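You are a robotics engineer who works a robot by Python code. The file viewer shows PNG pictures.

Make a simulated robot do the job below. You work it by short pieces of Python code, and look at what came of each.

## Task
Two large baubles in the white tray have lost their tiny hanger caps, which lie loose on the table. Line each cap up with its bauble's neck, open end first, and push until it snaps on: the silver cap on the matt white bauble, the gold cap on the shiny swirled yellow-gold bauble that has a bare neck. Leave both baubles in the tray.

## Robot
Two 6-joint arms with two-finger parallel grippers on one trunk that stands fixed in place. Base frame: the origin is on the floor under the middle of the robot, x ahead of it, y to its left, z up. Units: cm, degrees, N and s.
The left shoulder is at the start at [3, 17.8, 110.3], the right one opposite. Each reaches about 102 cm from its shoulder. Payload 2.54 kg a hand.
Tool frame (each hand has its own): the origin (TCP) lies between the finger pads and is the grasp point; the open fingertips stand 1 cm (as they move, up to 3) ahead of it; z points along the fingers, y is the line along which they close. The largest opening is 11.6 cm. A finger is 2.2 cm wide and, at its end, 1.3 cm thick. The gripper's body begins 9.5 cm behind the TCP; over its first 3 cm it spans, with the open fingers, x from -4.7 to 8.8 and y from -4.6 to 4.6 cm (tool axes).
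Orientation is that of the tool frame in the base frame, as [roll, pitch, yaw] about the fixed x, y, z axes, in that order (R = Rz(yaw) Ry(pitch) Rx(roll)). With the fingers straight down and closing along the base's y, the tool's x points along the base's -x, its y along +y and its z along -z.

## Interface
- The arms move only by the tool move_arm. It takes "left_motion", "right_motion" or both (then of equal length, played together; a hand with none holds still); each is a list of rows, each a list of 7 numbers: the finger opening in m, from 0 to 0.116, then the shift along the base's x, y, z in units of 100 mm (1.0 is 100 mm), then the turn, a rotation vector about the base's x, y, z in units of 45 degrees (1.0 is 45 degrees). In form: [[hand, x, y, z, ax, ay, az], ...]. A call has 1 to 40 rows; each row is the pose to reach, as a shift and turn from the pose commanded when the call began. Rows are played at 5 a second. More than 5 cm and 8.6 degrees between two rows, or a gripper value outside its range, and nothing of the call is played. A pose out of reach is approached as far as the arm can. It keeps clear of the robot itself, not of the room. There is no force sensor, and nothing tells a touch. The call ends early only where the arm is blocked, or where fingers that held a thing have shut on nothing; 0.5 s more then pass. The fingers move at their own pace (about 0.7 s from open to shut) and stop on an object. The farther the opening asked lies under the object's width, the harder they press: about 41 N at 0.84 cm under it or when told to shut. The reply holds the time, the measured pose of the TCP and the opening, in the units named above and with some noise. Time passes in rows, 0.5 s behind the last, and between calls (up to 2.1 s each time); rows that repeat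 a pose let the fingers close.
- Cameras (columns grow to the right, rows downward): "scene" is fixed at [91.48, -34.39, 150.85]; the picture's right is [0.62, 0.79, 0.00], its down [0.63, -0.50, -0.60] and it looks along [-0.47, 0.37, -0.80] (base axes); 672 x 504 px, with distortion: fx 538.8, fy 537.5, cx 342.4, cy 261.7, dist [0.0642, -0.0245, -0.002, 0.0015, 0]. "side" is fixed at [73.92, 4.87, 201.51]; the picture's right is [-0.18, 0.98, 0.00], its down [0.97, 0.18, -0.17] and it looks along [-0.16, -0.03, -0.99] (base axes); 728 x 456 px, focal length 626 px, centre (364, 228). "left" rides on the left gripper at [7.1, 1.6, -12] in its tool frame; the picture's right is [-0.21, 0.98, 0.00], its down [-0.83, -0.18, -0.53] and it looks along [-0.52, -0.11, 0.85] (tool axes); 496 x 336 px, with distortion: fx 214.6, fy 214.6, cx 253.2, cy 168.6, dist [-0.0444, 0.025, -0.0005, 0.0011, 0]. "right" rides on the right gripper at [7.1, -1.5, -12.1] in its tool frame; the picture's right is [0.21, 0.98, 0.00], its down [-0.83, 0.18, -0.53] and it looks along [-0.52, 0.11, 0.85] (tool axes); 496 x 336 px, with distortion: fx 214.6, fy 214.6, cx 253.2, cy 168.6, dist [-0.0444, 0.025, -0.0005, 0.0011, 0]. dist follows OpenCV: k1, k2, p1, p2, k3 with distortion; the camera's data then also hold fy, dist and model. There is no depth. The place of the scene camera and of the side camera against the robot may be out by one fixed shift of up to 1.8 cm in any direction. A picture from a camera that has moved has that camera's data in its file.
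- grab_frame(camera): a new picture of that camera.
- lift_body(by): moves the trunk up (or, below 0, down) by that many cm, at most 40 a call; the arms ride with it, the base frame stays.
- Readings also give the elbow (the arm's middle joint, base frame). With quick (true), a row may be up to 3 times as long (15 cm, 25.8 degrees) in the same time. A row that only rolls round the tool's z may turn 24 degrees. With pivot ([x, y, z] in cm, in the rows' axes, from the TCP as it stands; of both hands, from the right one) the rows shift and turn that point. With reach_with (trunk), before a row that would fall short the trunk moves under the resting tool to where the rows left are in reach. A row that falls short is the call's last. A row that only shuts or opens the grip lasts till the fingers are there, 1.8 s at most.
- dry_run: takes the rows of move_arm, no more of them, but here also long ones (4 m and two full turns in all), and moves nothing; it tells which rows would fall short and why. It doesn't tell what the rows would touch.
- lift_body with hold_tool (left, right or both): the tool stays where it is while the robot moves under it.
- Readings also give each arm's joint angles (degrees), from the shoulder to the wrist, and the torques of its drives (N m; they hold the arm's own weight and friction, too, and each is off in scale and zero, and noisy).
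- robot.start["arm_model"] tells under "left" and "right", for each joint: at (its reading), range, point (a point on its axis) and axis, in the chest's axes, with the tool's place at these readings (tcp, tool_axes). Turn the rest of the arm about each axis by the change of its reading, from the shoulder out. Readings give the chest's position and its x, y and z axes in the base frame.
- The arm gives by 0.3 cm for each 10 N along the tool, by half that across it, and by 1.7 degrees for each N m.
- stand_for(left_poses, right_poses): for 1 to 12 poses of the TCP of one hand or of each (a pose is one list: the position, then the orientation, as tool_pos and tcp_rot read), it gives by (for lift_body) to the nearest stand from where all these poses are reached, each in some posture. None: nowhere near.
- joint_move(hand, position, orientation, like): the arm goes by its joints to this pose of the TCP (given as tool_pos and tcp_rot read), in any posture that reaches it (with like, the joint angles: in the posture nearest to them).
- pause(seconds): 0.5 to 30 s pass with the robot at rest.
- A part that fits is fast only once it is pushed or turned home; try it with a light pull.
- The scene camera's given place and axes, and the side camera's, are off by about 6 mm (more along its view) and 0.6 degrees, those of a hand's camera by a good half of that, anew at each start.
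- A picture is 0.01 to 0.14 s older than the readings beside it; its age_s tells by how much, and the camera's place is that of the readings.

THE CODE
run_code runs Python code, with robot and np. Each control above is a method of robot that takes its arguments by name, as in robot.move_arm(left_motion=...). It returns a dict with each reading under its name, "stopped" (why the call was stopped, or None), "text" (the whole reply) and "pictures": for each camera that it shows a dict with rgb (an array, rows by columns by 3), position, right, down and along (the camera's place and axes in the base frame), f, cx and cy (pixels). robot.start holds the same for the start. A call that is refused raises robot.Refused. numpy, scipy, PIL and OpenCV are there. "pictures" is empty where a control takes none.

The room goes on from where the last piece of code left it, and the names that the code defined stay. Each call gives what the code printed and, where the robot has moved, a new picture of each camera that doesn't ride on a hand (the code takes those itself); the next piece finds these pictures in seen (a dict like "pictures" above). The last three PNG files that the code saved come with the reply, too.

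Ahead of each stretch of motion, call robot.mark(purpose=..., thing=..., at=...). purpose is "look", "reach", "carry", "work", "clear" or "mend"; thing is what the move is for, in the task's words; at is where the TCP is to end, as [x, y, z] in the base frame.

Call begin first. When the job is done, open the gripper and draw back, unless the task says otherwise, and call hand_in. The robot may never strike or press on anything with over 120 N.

Request:
begin()

```text
The code runs in /workdir/runs/start0.
clock: 0.0
left_tool_pos: [56.3, 22.45, 109.84]
left_tcp_rot: [-180.0, -0.2, -179.9]
left_width: 11.59
left_joint angles: [5.0, 19.4, 0.0, 106.1, 0.0, 89.9, -5.0]
left_joint torques: [-0.05, -20.62, 0.81, -13.75, 0.16, 0.04, -0.03]
left_elbow: [14.58, 18.87, 143.49]
right_tool_pos: [48.83, -26.23, 102.5]
right_tcp_rot: [-180.0, -0.1, -180.0]
right_width: 11.6
right_joint angles: [10.5, 14.3, 0.0, 122.2, 0.0, 89.9, -10.5]
right_joint torques: [2.41, -19.65, -1.63, -8.08, 0.21, -0.17, -0.5]
right_elbow: [11.24, -19.21, 144.35]
trunk travel left (down, up): [-15.1, 38.9]
chest position: [0.27, -0.04, 110.19]
chest axes: [[1.0, -0.0002, -0.0027], [0.0002, 1.0, 0.0001], [0.0027, -0.0001, 1.0]]
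at 0 s; pictures: scene, side
```

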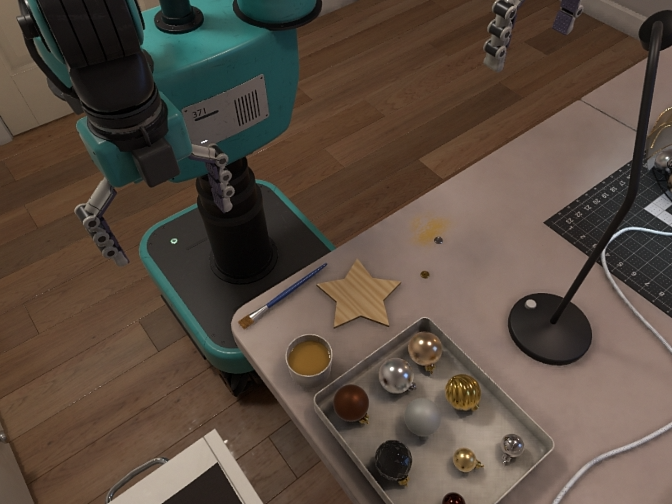

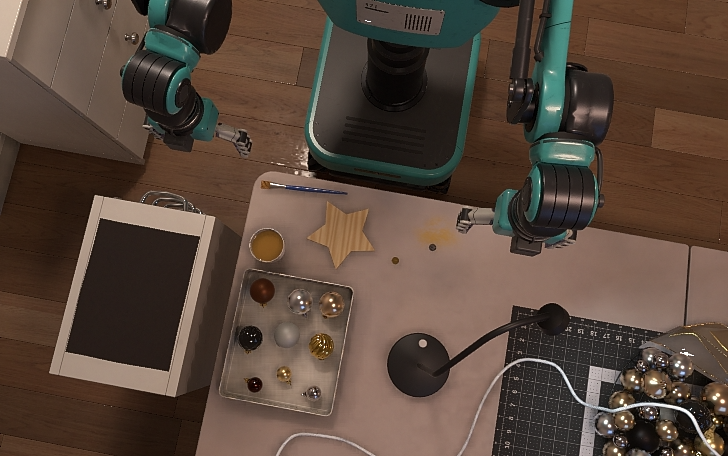

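```python
from PIL import Image
import cv2, json
s=robot.start
print(s.keys())
for k,v in s.items():
    if k not in ('pictures','text'): print(k,v)
for k,p in s['pictures'].items():
    print(k,{a:(b if a!='rgb' else b.shape) for a,b in p.items()})
def crop(p,x0,y0,x1,y1,sc,name):
    im=Image.fromarray(p['rgb']).crop((x0,y0,x1,y1)).resize(((x1-x0)*sc,(y1-y0)*sc),Image.BICUBIC); im.save(name)
crop(s['pictures']['scene'],300,300,570,504,5,'a.png')
crop(s['pictures']['side'],210,255,370,425,7,'b.png')
```

```text
dict_keys(['stopped', 'text', 'clock', 'left_tool_pos', 'left_tcp_rot', 'left_width', 'left_joint angles', 'left_joint torques', 'left_elbow', 'right_tool_pos', 'right_tcp_rot', 'right_width', 'right_joint angles', 'right_joint torques', 'right_elbow', 'trunk travel left (down, up)', 'chest position', 'chest axes', 'pictures', 'arm_model'])
stopped None
clock 0.0
left_tool_pos [56.3, 22.45, 109.84]
left_tcp_rot [-180.0, -0.2, -179.9]
left_width 11.59
left_joint angles [5.0, 19.4, 0.0, 106.1, 0.0, 89.9, -5.0]
left_joint torques [-0.05, -20.62, 0.81, -13.75, 0.16, 0.04, -0.03]
left_elbow [14.58, 18.87, 143.49]
right_tool_pos [48.83, -26.23, 102.5]
right_tcp_rot [-180.0, -0.1, -180.0]
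right_width 11.6
right_joint angles [10.5, 14.3, 0.0, 122.2, 0.0, 89.9, -10.5]
right_joint torques [2.41, -19.65, -1.63, -8.08, 0.21, -0.17, -0.5]
right_elbow [11.24, -19.21, 144.35]
trunk travel left (down, up) [-15.1, 38.9]
chest position [0.27, -0.04, 110.19]
chest axes [[1.0, -0.0002, -0.0027], [0.0002, 1.0, 0.0001], [0.0027, -0.0001, 1.0]]
arm_model {'left': {'at': [4.95, 19.43, 0.0, 106.14, 0.01, 89.9, -4.96], 'range': [[-129.0, 129.0], [-52.0, 84.0], [0.0, 0.0], [28.0, 167.0], [-164.0, 164.0], [-115.0, 115.0], [-172.0, 172.0]], 'point': [[2.74, 17.82, -16.24], [2.7, 17.82, 0.14], [6.18, 18.13, 10.15], [14.32, 18.84, 33.52], [45.58, 21.55, 24.53], [55.55, 22.41, 24.55], [55.58, 22.41, 18.05]], 'axis': [[-0.0027, 0.0001, 1.0], [0.0, 0.0, 0.0], [0.0, 0.0, 0.0], [0.0, 0.0, 0.0], [-0.9963, -0.0864, -0.0027], [-0.0864, 0.9963, -0.0004], [-0.0046, 0.0, 1.0]], 'slides': [False, False, False, False, False, False, False], 'tcp': [55.66, 22.41, 0.05], 'tool_axes': [[-1.0, 0.0002, -0.0046], [0.0002, 1.0, 0.0], [0.0046, 0.0, -1.0]]}, 'right': {'at': [10.52, 14.34, 0.0, 122.17, -0.03, 89.88, -10.5], 'range': [[-129.0, 129.0], [-52.0, 84.0], [0.0, 0.0], [28.0, 167.0], [-164.0, 164.0], [-115.0, 115.0], [-172.0, 172.0]], 'point': [[2.74, -17.81, -16.23], [2.7, -17.8, 0.14], [5.25, -18.28, 10.43], [11.21, -19.4, 34.42], [38.43, -24.45, 17.12], [48.26, -26.27, 17.15], [48.29, -26.28, 10.65]], 'axis': [[0.0027, -0.0001, -1.0], [0.0, 0.0, 0.0], [0.0, 0.0, 0.0], [0.0, 0.0, 0.0], [0.9832, -0.1826, 0.0027], [0.1826, 0.9832, -0.0001], [0.0047, -0.001, -1.0]], 'slides': [False, False, False, False, False, False, False], 'tcp': [48.37, -26.29, -7.35], 'tool_axes': [[-1.0, 0.0004, -0.0047], [0.0004, 1.0, -0.001], [0.0047, -0.001, -1.0]]}}
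scene {'position': array([ 91.48, -34.39, 150.85]), 'right': array([0.6172, 0.7868, 0.    ]), 'down': array([ 0.6324, -0.496 , -0.5951]), 'along': array([-0.4682,  0.3672, -0.8037]), 'f': 538.8, 'cx': 342.4, 'cy': 261.7, 'fy': 537.5, 'dist': array([ 0.0642, -0.0245, -0.002 ,  0.0015,  0.    ]), 'model': 'radial', 'age_s': 0.02, 'rgb': (504, 672, 3)}
right {'position': array([ 41.8 , -28.  , 114.43]), 'right': array([-2.165e-01,  9.763e-01, -7.000e-04]), 'down': array([0.8259, 0.1836, 0.5332]), 'along': array([ 0.5206,  0.1148, -0.8461]), 'f': 214.6, 'cx': 253.2, 'cy': 168.6, 'fy': 214.6, 'dist': array([-0.0444,  0.025 , -0.0005,  0.0011,  0.    ]), 'model': 'radial', 'age_s': 0.026, 'rgb': (336, 496, 3)}
left {'position': array([ 49.23,  24.08, 121.88]), 'right': array([ 2.158e-01,  9.764e-01, -1.000e-04]), 'down': array([ 0.8258, -0.1824,  0.5336]), 'along': array([ 0.521 , -0.1152, -0.8458]), 'f': 214.6, 'cx': 253.2, 'cy': 168.6, 'fy': 214.6, 'dist': array([-0.0444,  0.025 , -0.0005,  0.0011,  0.    ]), 'model': 'radial', 'age_s': 0.014, 'rgb': (336, 496, 3)}
side {'position': array([ 73.92,   4.87, 201.51]), 'right': array([-0.1794,  0.9838,  0.    ]), 'down': array([ 0.9703,  0.1769, -0.165 ]), 'along': array([-0.1623, -0.0296, -0.9863]), 'f': 626.4, 'cx': 364.0, 'cy': 228.0, 'age_s': 0.043, 'rgb': (456, 728, 3)}
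at 0 s; pictures: a.png, b.png
```

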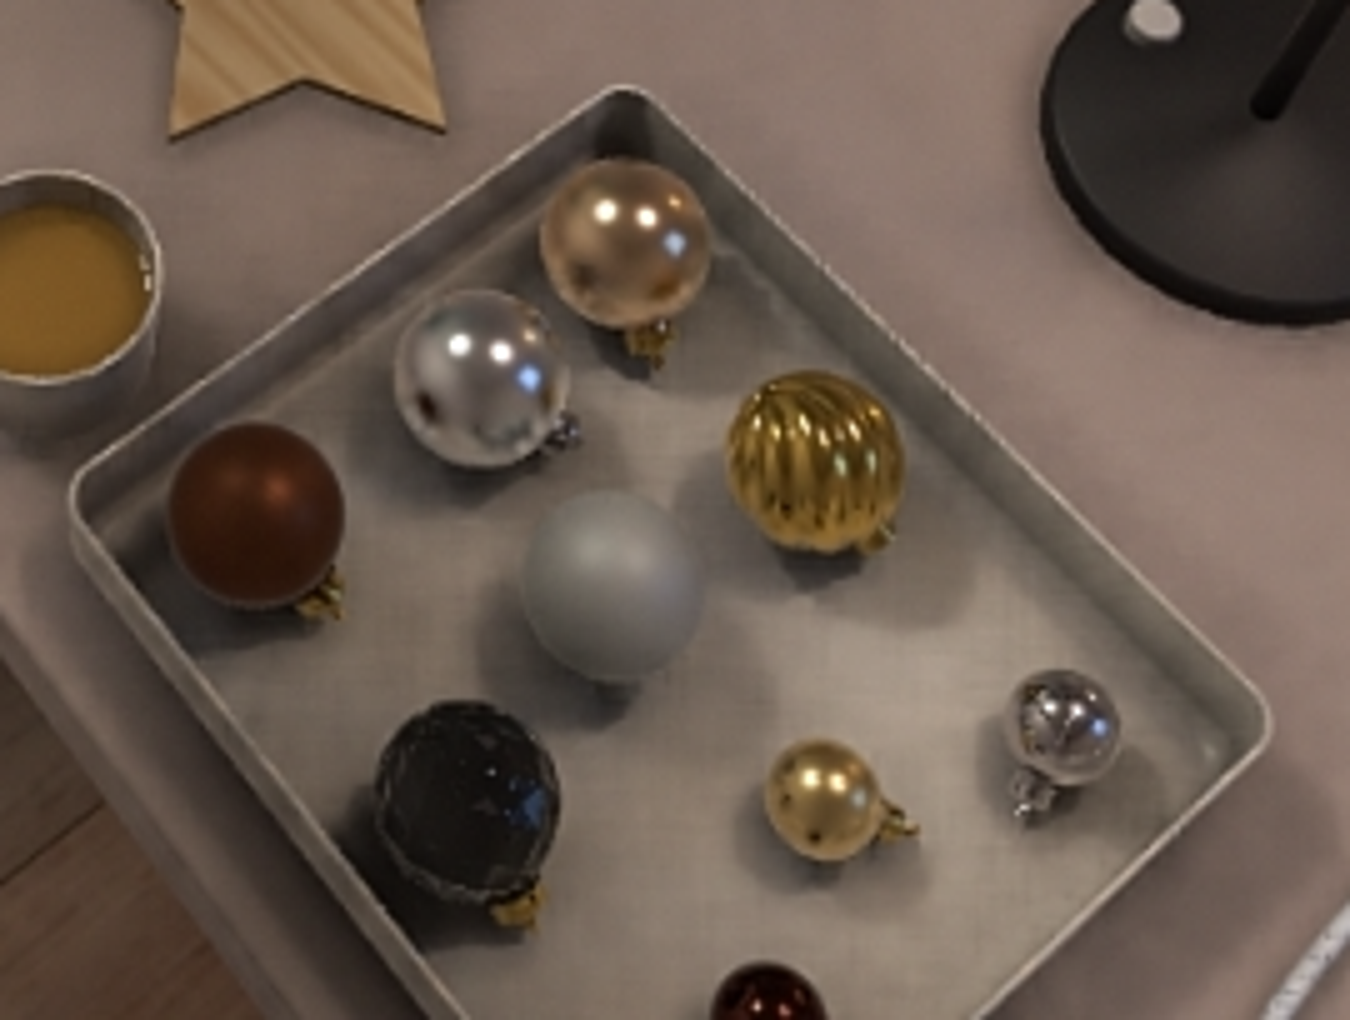

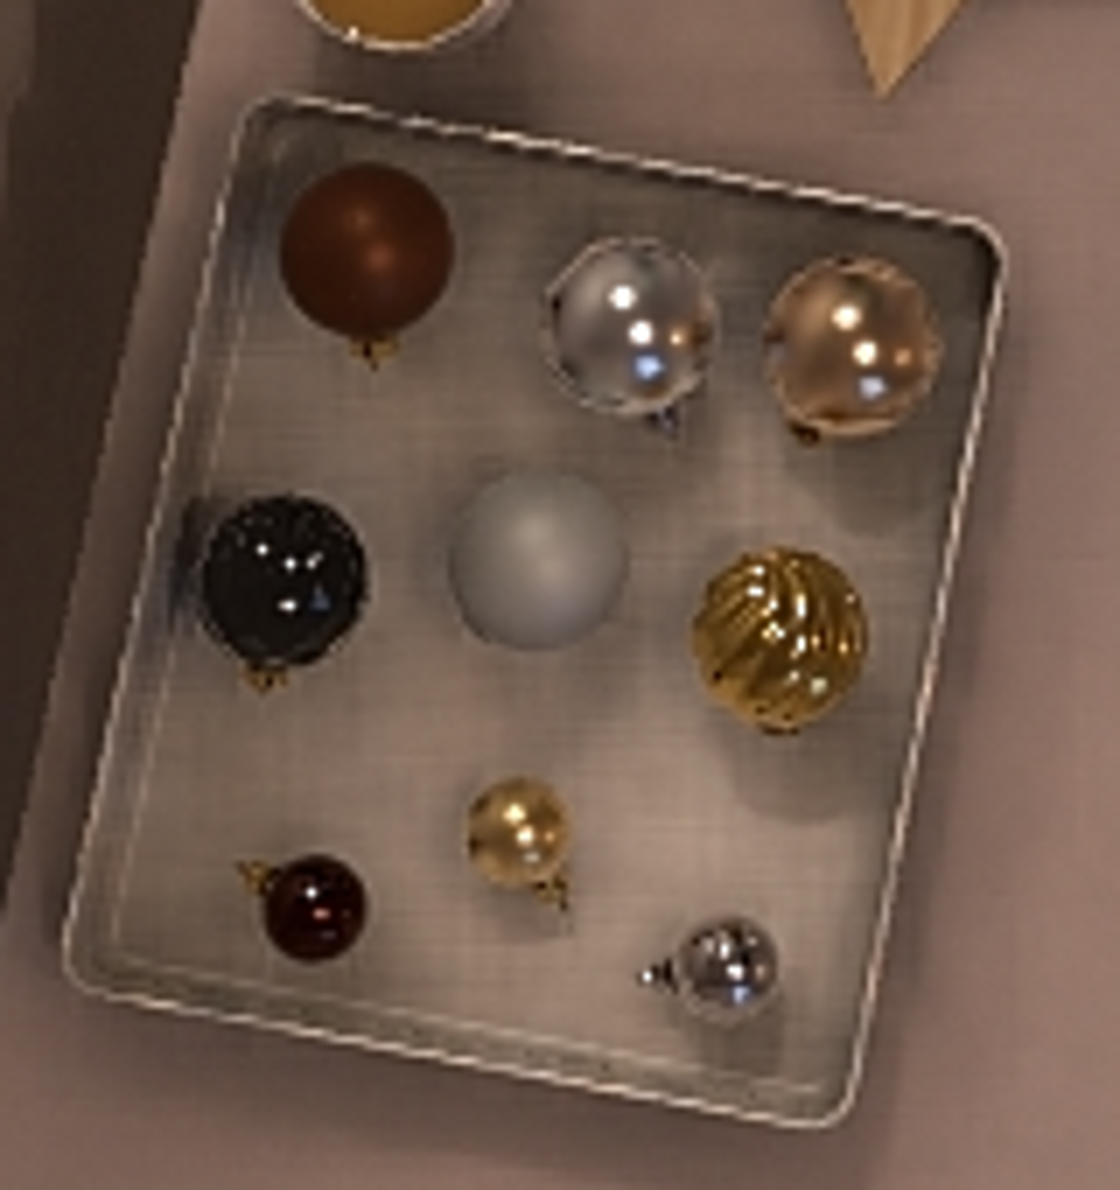

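```python
def grab(cam,n=1):
    ps=[]
    for i in range(n):
        r=robot.grab_frame(camera=cam); ps.append(r['pictures'][cam])
    p=dict(ps[-1]); p['rgbf']=np.mean([q['rgb'].astype(float) for q in ps],0); p['rgb']=np.clip(p['rgbf']+.5,0,255).astype(np.uint8)
    for k in ('position','right','down','along'): p[k]=np.mean([q[k] for q in ps],0)
    return p
r=robot.grab_frame(camera='scene'); print(r['text'])
Image.fromarray(s['pictures']['right']['rgb']).resize((1488,1008),Image.BICUBIC).save('a.png')
Image.fromarray(s['pictures']['left']['rgb']).resize((1488,1008),Image.BICUBIC).save('b.png')
crop(s['pictures']['scene'],400,220,470,290,14,'c.png')
```

```text
taken
at 0 s; pictures: a.png, b.png, c.png
```

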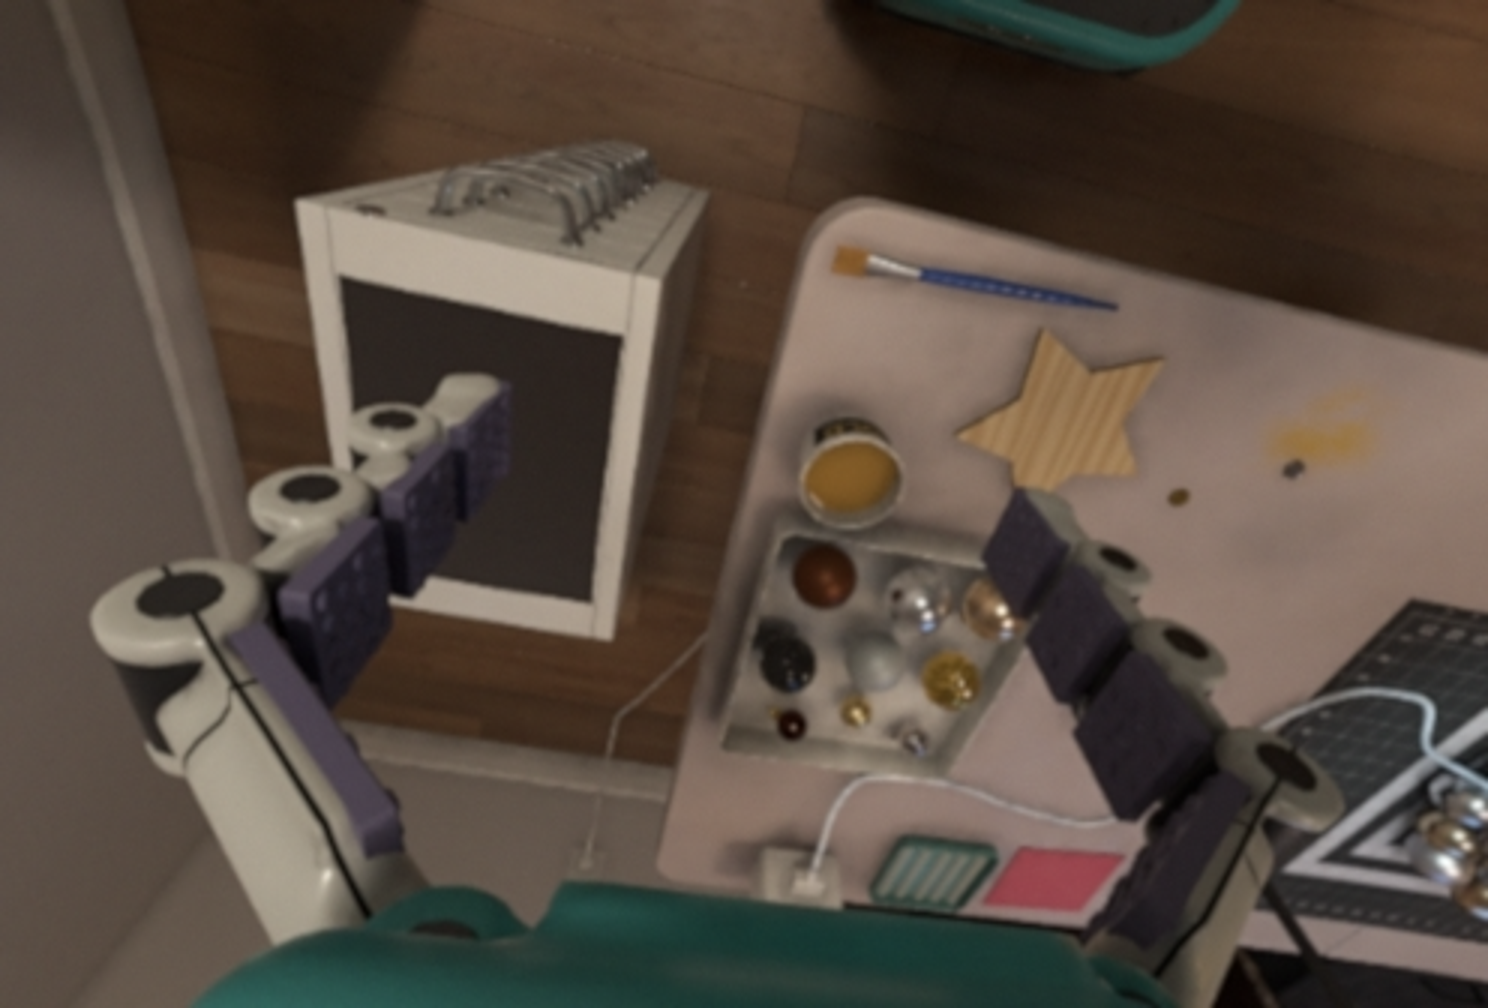

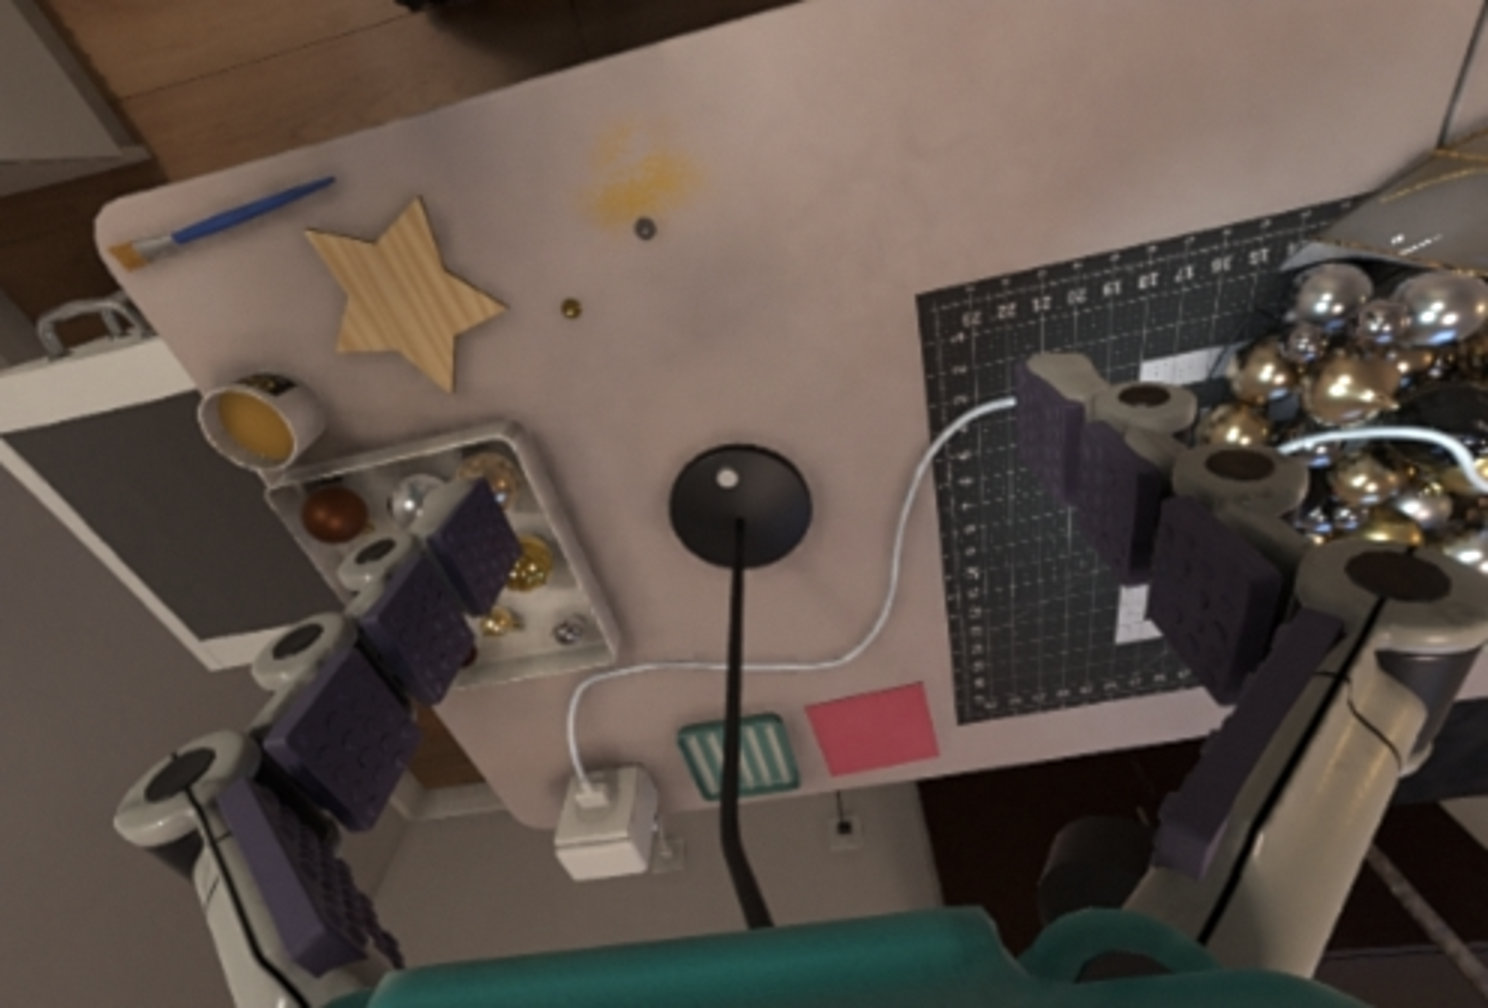

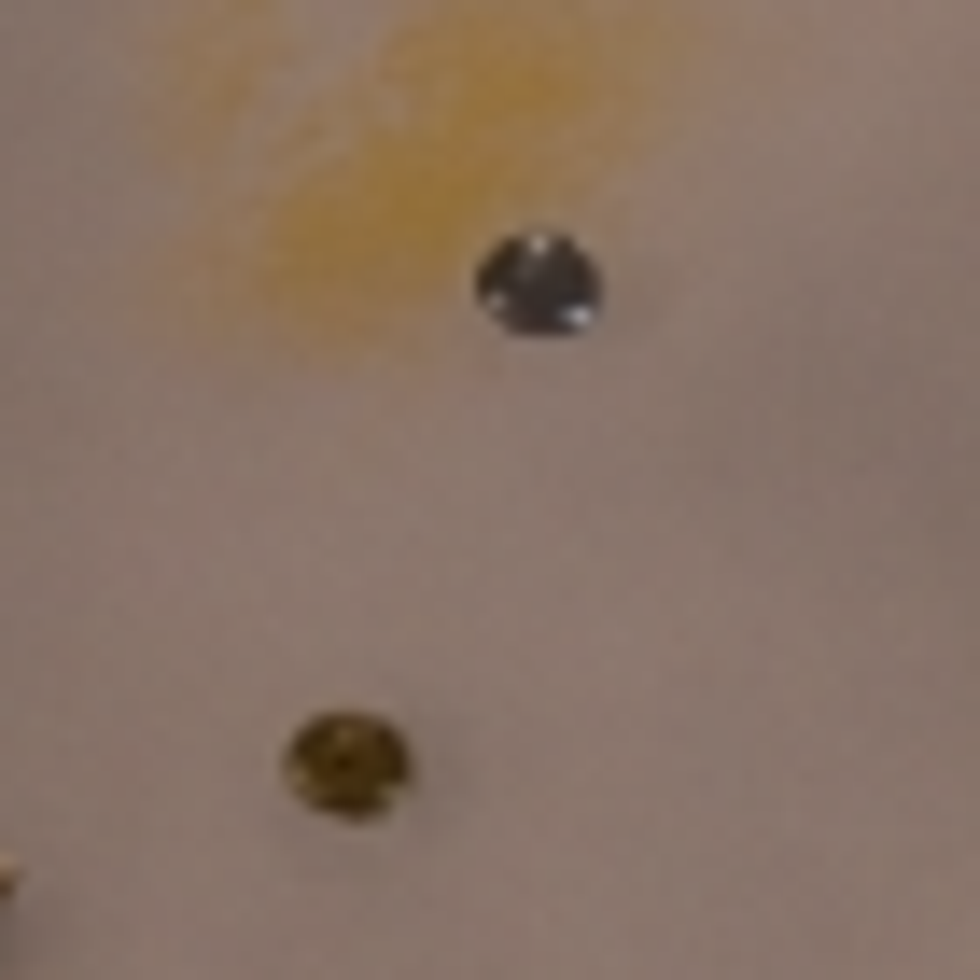

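```python
from scipy.spatial.transform import Rotation as Rot
from scipy.optimize import least_squares
def K_(p): return np.array([[p['f'],0,p['cx']],[0,p.get('fy',p['f']),p['cy']],[0,0,1.]])
def D_(p): return np.array(p.get('dist',np.zeros(5)),float)
def Rc(p):
    M=np.array([p['right'],p['down'],p['along']],float).T
    u,_,vt=np.linalg.svd(M); return u@vt
def proj(p,X):
    X=np.atleast_2d(np.array(X,float)); Xc=(X-p['position'])@Rc(p)
    uv,_=cv2.projectPoints(Xc.reshape(-1,1,3),np.zeros(3),np.zeros(3),K_(p),D_(p)); return uv.reshape(-1,2)
def ray(p,uv):
    n=cv2.undistortPoints(np.array(uv,float).reshape(-1,1,2),K_(p),D_(p)).reshape(-1,2)
    d=np.c_[n,np.ones(len(n))]@Rc(p).T; d/=np.linalg.norm(d,axis=1)[:,None]
    return d if np.ndim(uv)>1 else d[0]
def tri(obs):
    A=np.zeros((3,3));b=np.zeros(3)
    for p,uv in obs:
        d=ray(p,uv);M=np.eye(3)-np.outer(d,d);A+=M;b+=M@p['position']
    X=np.linalg.solve(A,b)
    return X,[np.round(proj(p,X)[0]-uv,1) for p,uv in obs]
def onz(p,uv,z):
    d=ray(p,uv); return p['position']+d*(z-p['position'][2])/d[2]
P0={c:grab(c,8) for c in ('scene','side','left','right')}
from PIL import ImageDraw
def zoom(p,x0,y0,x1,y1,sc,name=None,gain=1.0,pts=None,lines=None,step=10,gamma=1.0):
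    a=p['rgbf'] if 'rgbf' in p else p['rgb'].astype(float)
    a=np.clip(255*(a/255*gain)**gamma,0,255).astype(np.uint8)
    im=Image.fromarray(a).crop((x0,y0,x1,y1)).resize(((x1-x0)*sc,(y1-y0)*sc),Image.BICUBIC)
    d=ImageDraw.Draw(im)
    f=lambda u,v:((u-x0+.5)*sc,(v-y0+.5)*sc)
    for u in range((x0//step+1)*step,x1,step):
        X=f(u,0)[0]; d.line([X,0,X,8],fill=(0,255,255)); d.text((X+2,8),str(u),fill=(0,255,255))
    for v in range((y0//step+1)*step,y1,step):
        Y=f(0,v)[1]; d.line([0,Y,8,Y],fill=(0,255,255)); d.text((10,Y-5),str(v),fill=(0,255,255))
    if pts is not None:
        for u,v in pts:
            X,Y=f(u,v); d.ellipse([X-1.5,Y-1.5,X+1.5,Y+1.5],fill=(255,0,0))
    if lines is not None:
        for L in lines:
            d.line([f(u,v) for u,v in L],fill=(0,255,0))
    if name: im.save(name)
    return im
zoom(P0['scene'],290,220,460,340,8,'a.png',1.3)
zoom(P0['side'],295,190,450,280,9,'b.png',1.3)
a=zoom(P0['left'],90,55,230,140,8,None,1.3);b=zoom(P0['right'],305,100,445,180,8,None,1.3)
def vstack(ims,name):
    W=max(i.width for i in ims);H=sum(i.height for i in ims);o=Image.new('RGB',(W,H));y=0
    for i in ims:o.paste(i,(0,y));y+=i.height
    if name:o.save(name)
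    return o
def hstack(ims,name):
    W=sum(i.width for i in ims);H=max(i.height for i in ims);o=Image.new('RGB',(W,H));x=0
    for i in ims:o.paste(i,(x,0));x+=i.width
    if name:o.save(name)
    return o
vstack([a,b],'c.png')
```

```text
at 0 s; pictures: a.png, b.png, c.png
```

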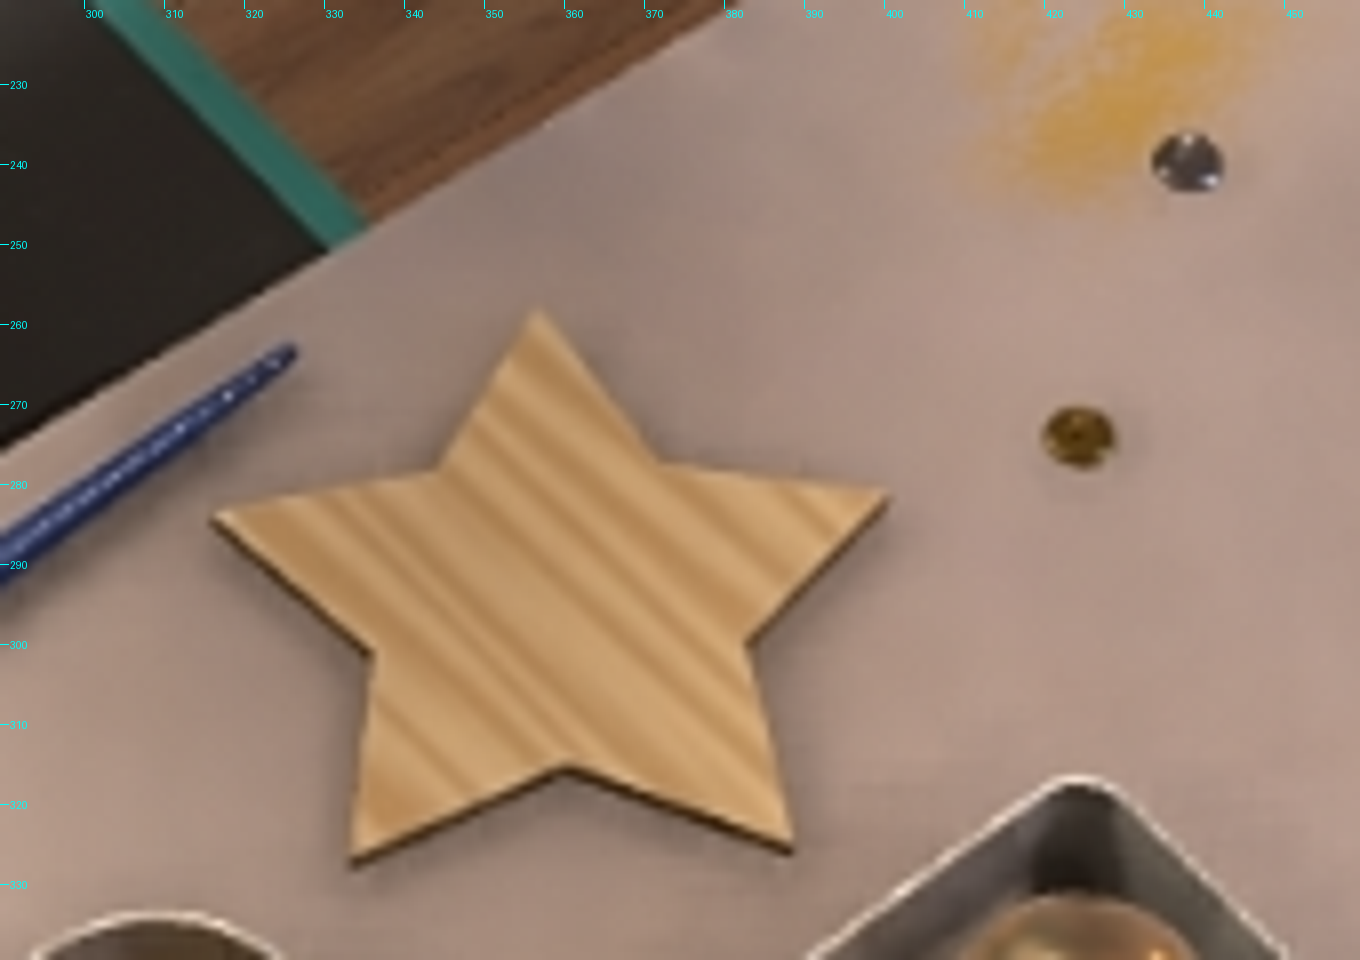

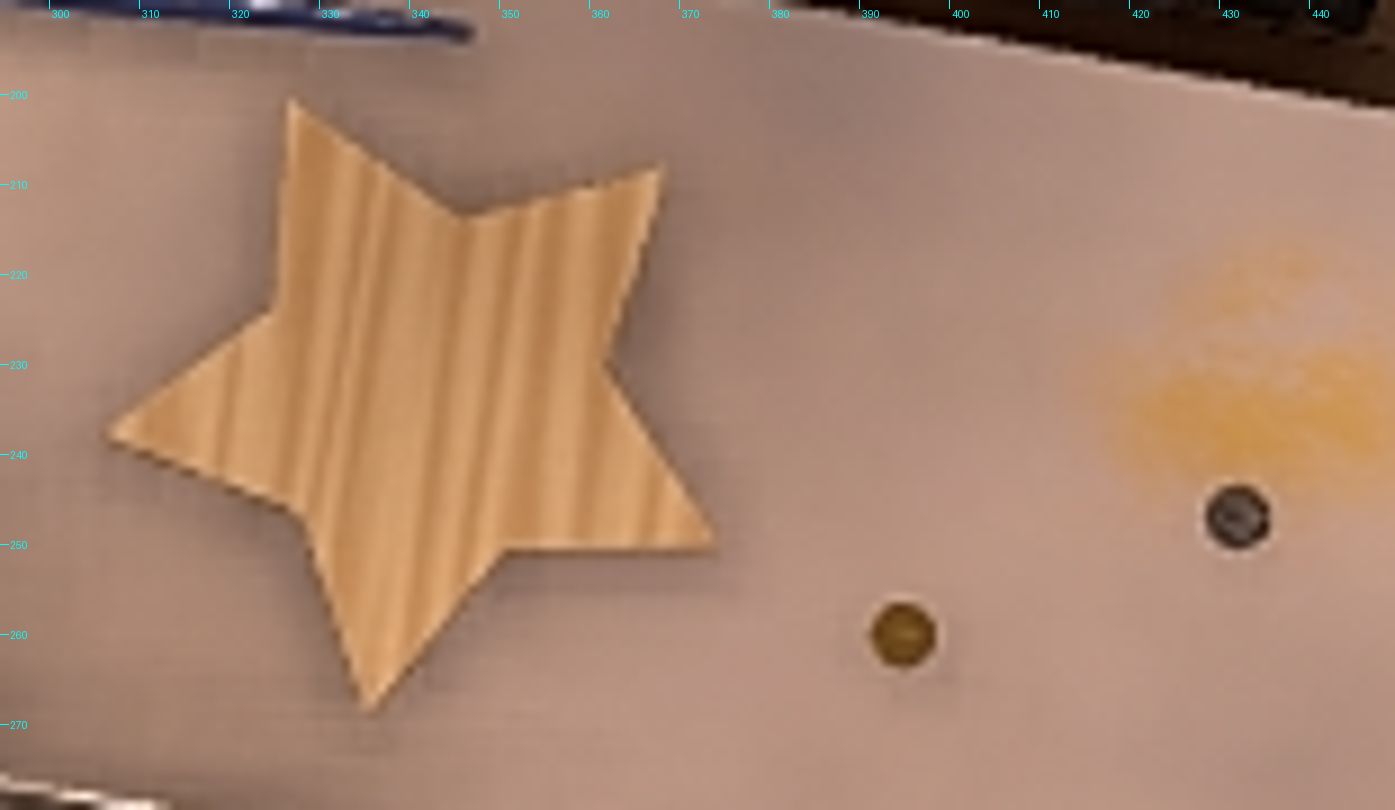

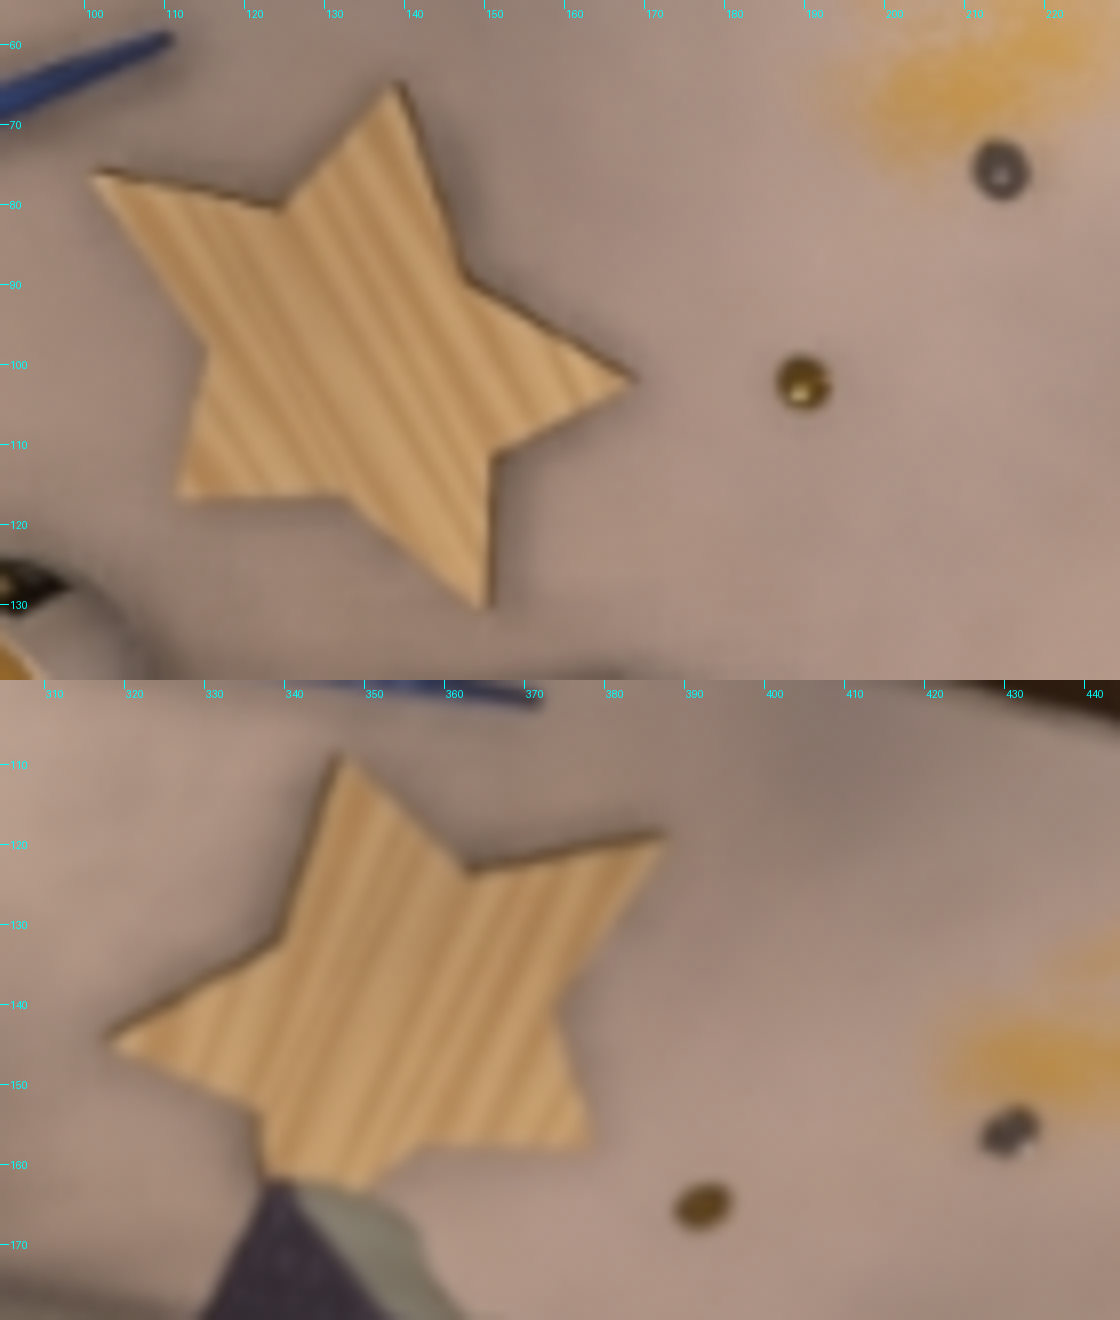

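```python
def zc(x0,y0,sc,oy=0): return lambda X,Y:(x0+X/sc-.5,y0+(Y-oy)/sc-.5)
fs=zc(290,220,8);fd=zc(295,190,9);fl=zc(90,55,8);fr=zc(305,100,8,680)
pts={
'sA':{'scene':fs(209,514),'side':fd(290,98),'left':fl(88,173),'right':fr(341,755)},
'sB':{'scene':fs(538,308),'side':fd(665,166),'left':fl(394,85),'right':fr(668,835)},
'sC':{'scene':fs(889,492),'side':fd(719,548),'left':fl(631,382),'right':fr(591,1152)},
'sD':{'scene':fs(793,847),'side':fd(368,715),'left':fl(486,609)},
'sE':{'scene':fs(351,859),'side':fd(105,434),'left':fl(176,498),'right':fr(107,1045)},
'sAB':{'scene':fs(438,472),'side':fd(465,218),'left':fl(279,212),'right':fr(470,878)},
'sBC':{'scene':fs(657,464),'side':fd(605,368),'left':fl(462,284),'right':fr(555,1005)},
'sCD':{'scene':fs(745,641),'side':fd(505,549),'left':fl(489,458),'right':fr(422,1146)},
'sDE':{'scene':fs(567,764),'side':fd(303,515),'left':fl(345,496),'right':fr(262,1112)},
'sEA':{'scene':fs(374,652),'side':fd(276,311),'left':fl(210,346),'right':fr(286,943)},
'silver':{'scene':fs(1188,162),'side':fd(1238,517),'left':fl(1001,170),'right':fr(1010,1131)},
'gold':{'scene':fs(1079,437),'side':fd(903,635),'left':fl(803,383),'right':fr(703,1207)},
'brush':{'scene':fs(296,350),'side':fd(474,33),'left':fl(174,38),'right':fr(542,703)},
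}
for n,o in pts.items():
    X,e=tri([(P0[c],np.array(uv)) for c,uv in o.items()])
    X2=tri([(P0[c],np.array(uv)) for c,uv in o.items() if c in('scene','side')])[0]
    X3=tri([(P0[c],np.array(uv)) for c,uv in o.items() if c in('left','right')])[0] if 'right' in o else X*0
    print(n,X.round(2),X2.round(2),X3.round(2),e)
f1=zc(300,300,5);f2=zc(210,255,7)
bb={'white':(f1(612,586),f2(538,561)),'swirl':(f1(816,462),f2(780,636)),'brown':(f1(256,515),f2(367,251)),'silverb':(f1(482,378),f2(631,325)),'rose':(f1(626,242),f2(852,346)),'black':(f1(467,802),f2(285,580)),'sg':(f1(823,800),f2(518,831)),'ss':(f1(1063,727),f2(728,968))}
for n,(a,b) in bb.items(): print(n,tri([(P0['scene'],np.array(a)),(P0['side'],np.array(b))]))
print('lamp head',tri([(P0['scene'],np.array([660,30])),(P0['side'],np.array([553,319]))]))
print('lamp base',tri([(P0['scene'],np.array([553,322])),(P0['side'],np.array([437,373]))]))
print('btn',tri([(P0['scene'],np.array([530.5,303.5])),(P0['side'],np.array([422.5,343])),(P0['left'],np.array([242,159]))]))
zoom(P0['scene'],390,365,490,455,12,'a.png',1.6)
zoom(P0['side'],265,310,345,370,14,'b.png',1.6)
```

```text
sA [49.14 -7.6  75.91] [49.41 -7.19 77.44] [49.38 -8.36 74.87] [array([-3.5,  5.1]), array([-0.9,  0.6]), array([-0.3, -0.8]), array([6.8, 0.9])]
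sB [49.15  1.08 75.78] [49.5   1.4  77.57] [49.35  0.35 74.71] [array([-4. ,  5.5]), array([-0.9,  0.7]), array([ 0.7, -0.4]), array([7.7, 0.9])]
sC [57.42  3.81 75.73] [57.74  4.08 77.66] [57.7   3.09 74.66] [array([-4.2,  5.8]), array([-0.9,  0.1]), array([1. , 0.4]), array([6.8, 1.1])]
sD [62.44 -2.75 76.58] [62.76 -2.89 77.45] [ 0. -0.  0.] [array([-1.9,  0.5]), array([ 1.4, -0.3]), array([0.4, 1.1])]
sE [ 57.35 -10.21  75.8 ] [57.64 -9.81 77.38] [ 57.64 -10.95  74.87] [array([-3.8,  4.8]), array([-0.6,  0.1]), array([-0. , -0.2]), array([5.4, 1.1])]
sAB [51.18 -3.21 75.89] [51.42 -2.81 77.35] [51.4  -3.98 74.92] [array([-3.9,  4.9]), array([-1.1,  0.7]), array([ 0.6, -0.4]), array([6.8, 0.9])]
sBC [53.87  0.55 75.79] [54.18  0.86 77.49] [54.1  -0.16 74.8 ] [array([-3.8,  5.2]), array([-0.9,  0.2]), array([ 0.7, -0.4]), array([6.3, 1.4])]
sCD [58.32 -0.88 75.8 ] [58.61 -0.58 77.55] [58.61 -1.6  74.84] [array([-4.1,  5.2]), array([-0.8,  0.2]), array([ 0.6, -0.2]), array([5.8, 1.4])]
sDE [58.35 -5.48 75.74] [58.62 -5.15 77.44] [58.66 -6.19 74.77] [array([-3.7,  5.1]), array([-0.7,  0.1]), array([ 0.1, -0.4]), array([5.5, 1.4])]
sEA [53.84 -6.93 75.79] [54.23 -6.59 77.53] [54.03 -7.64 74.88] [array([-3.8,  4.9]), array([-0.5, -0.1]), array([ 0.3, -0.1]), array([5.6, 1.3])]
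silver [54.62 15.19 75.14] [54.95 15.32 77.15] [54.86 14.58 73.98] [array([-4.4,  6. ]), array([-1.2,  0.5]), array([1.8, 0.2]), array([7.9, 1.2])]
gold [58.58  8.21 75.17] [58.86  8.43 77.07] [58.87  7.54 74.1 ] [array([-4.3,  5.7]), array([-1. ,  0.3]), array([1.3, 0.3]), array([6.7, 1.2])]
brush [46.94 -3.69 75.99] [47.28 -3.36 77.67] [47.14 -4.38 74.95] [array([-3.5,  5.2]), array([-0.6,  0.8]), array([-0.1, -0.5]), array([7.3, 0.5])]
white (array([77.0504147 , -9.64047816, 79.80770369]), [array([-0.9, -0.4]), array([0.2, 0.7])])
swirl (array([77.88061638, -2.73993682, 79.70510563]), [array([-1.1, -0.5]), array([0.2, 0.9])])
brown (array([ 69.60951888, -15.9657719 ,  79.80473588]), [array([-1. , -0.4]), array([0.3, 0.7])])
silverb (array([70.33064094, -8.37733003, 79.70023985]), [array([-1.2, -0.5]), array([0.3, 0.9])])
rose (array([69.78508913, -2.26945854, 79.87859257]), [array([-1. , -0.4]), array([0.2, 0.7])])
black (array([ 78.82119706, -16.3905157 ,  79.47999161]), [array([-1.1, -0.5]), array([0.2, 0.8])])
sg (array([84.3098464 , -8.86317517, 78.7521596 ]), [array([-1. , -0.5]), array([0.1, 0.7])])
ss (array([86.83836963, -2.52637933, 78.77661776]), [array([-0.9, -0.5]), array([0.1, 0.7])])
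lamp head (array([ 67.63886185,  29.67105133, 116.11332618]), [array([-1. , -0.2]), array([0.2, 0.8])])
lamp base (array([78.25542595, 20.20381182, 74.27558793]), [array([5.4, 2.2]), array([-0.9, -4.4])])
btn (array([73.61771616, 16.44386615, 78.17345411]), [array([-3.8,  0.8]), array([ 0.6, -0.9]), array([1.9, 2. ])])
at 0 s; pictures: a.png, b.png
```

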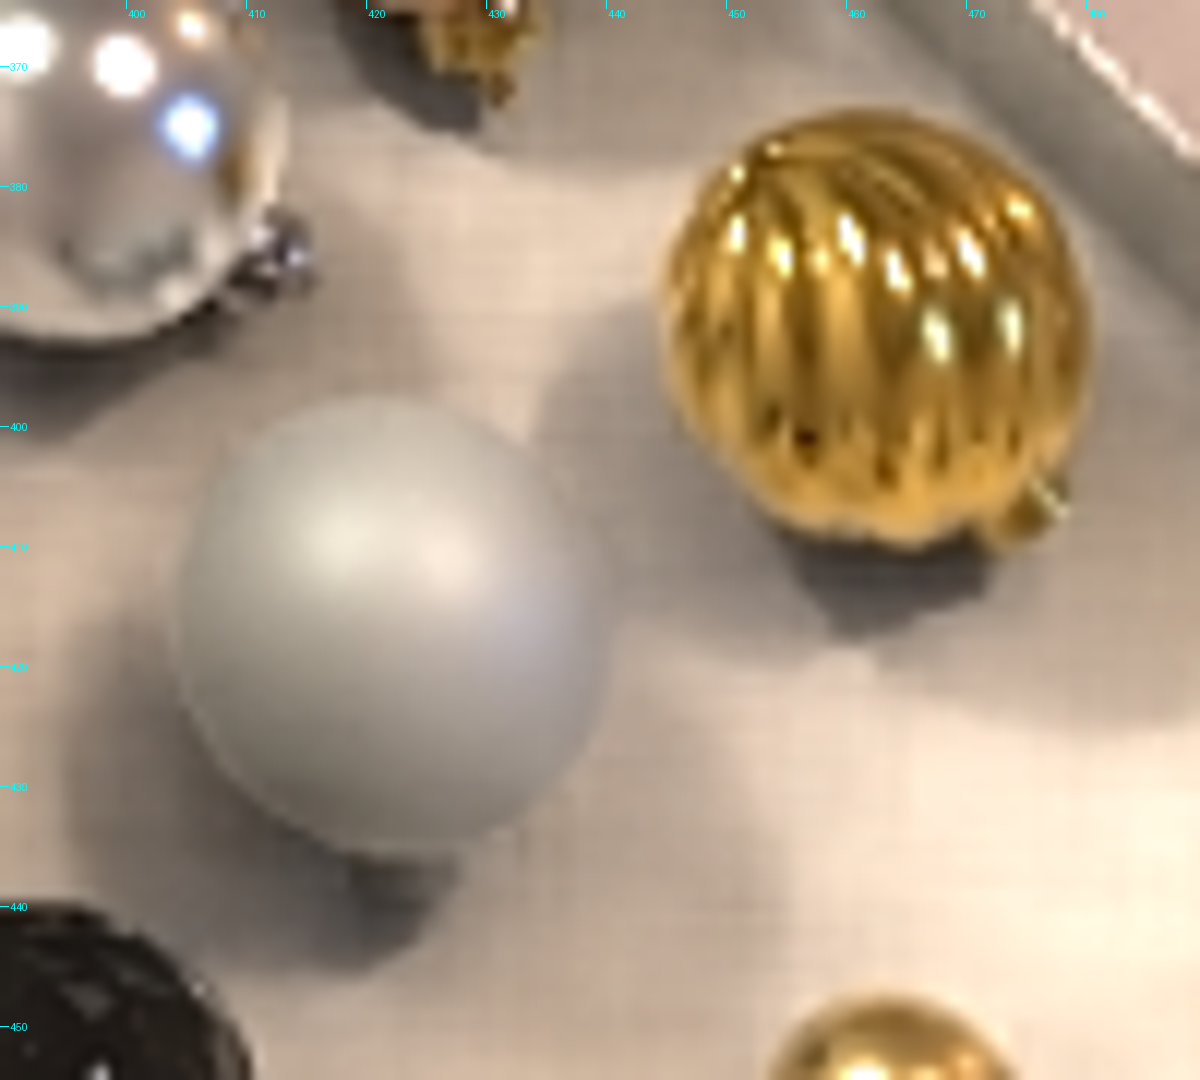

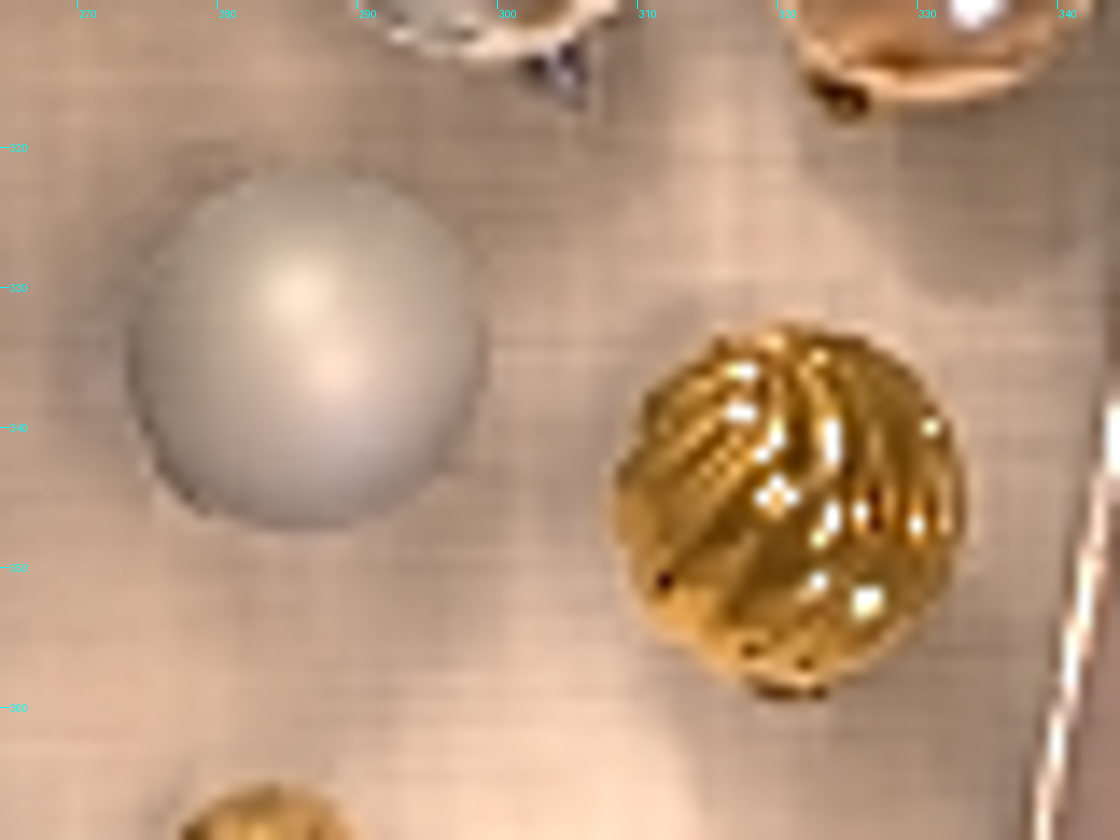

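```python
r=robot.grab_frame(camera='left'); print(r.keys())
for i in range(4):
    p=robot.grab_frame(camera='left')['pictures']['left']; print(p['position'],p['along'],p['right'])
def RT(rpy): return Rot.from_euler('xyz',rpy,degrees=True).as_matrix()
for h in('left','right'):
    R=RT(s[h+'_tcp_rot']);t=np.array(s[h+'_tool_pos']);p=s['pictures'][h]
    print(h,R.T@(p['position']-t),(R.T@Rc(p)).T)
a=zoom(P0['scene'],60,130,250,280,5,None,1.5);b=zoom(P0['scene'],470,0,600,80,7,None,1.5);vstack([a,b],'a.png')
a=zoom(P0['side'],130,100,270,170,8,None,1.5);b=zoom(P0['side'],445,190,585,260,8,None,1.5);vstack([a,b],'b.png')
a=zoom(P0['left'],70,140,190,290,6,None,2);b=zoom(P0['left'],325,105,445,255,6,None,2);hstack([a,b],'c.png')
```

```text
dict_keys(['stopped', 'text', 'taken', 'pictures'])
[ 49.23  24.08 121.88] [ 0.521  -0.1152 -0.8458] [ 2.158e-01  9.764e-01 -1.000e-04]
[ 49.23  24.08 121.88] [ 0.521  -0.1152 -0.8458] [ 2.158e-01  9.764e-01 -1.000e-04]
[ 49.23  24.08 121.88] [ 0.521  -0.1152 -0.8458] [ 2.158e-01  9.764e-01 -1.000e-04]
[ 49.23  24.08 121.88] [ 0.521  -0.1152 -0.8458] [ 2.158e-01  9.764e-01 -1.000e-04]
left [  7.10912873   1.64233699 -12.01525771] [[-2.17477357e-01  9.76065144e-01 -6.58260969e-04]
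 [-8.23646178e-01 -1.83878637e-01 -5.36465861e-01]
 [-5.23746668e-01 -1.16127003e-01  8.43921766e-01]]
right [  7.05081106  -1.77       -11.91771217] [[ 0.21651278  0.97627915  0.00111226]
 [-0.82495121  0.18356129 -0.53456596]
 [-0.52208977  0.1148228   0.84512603]]
at 0 s; pictures: a.png, b.png, c.png
```

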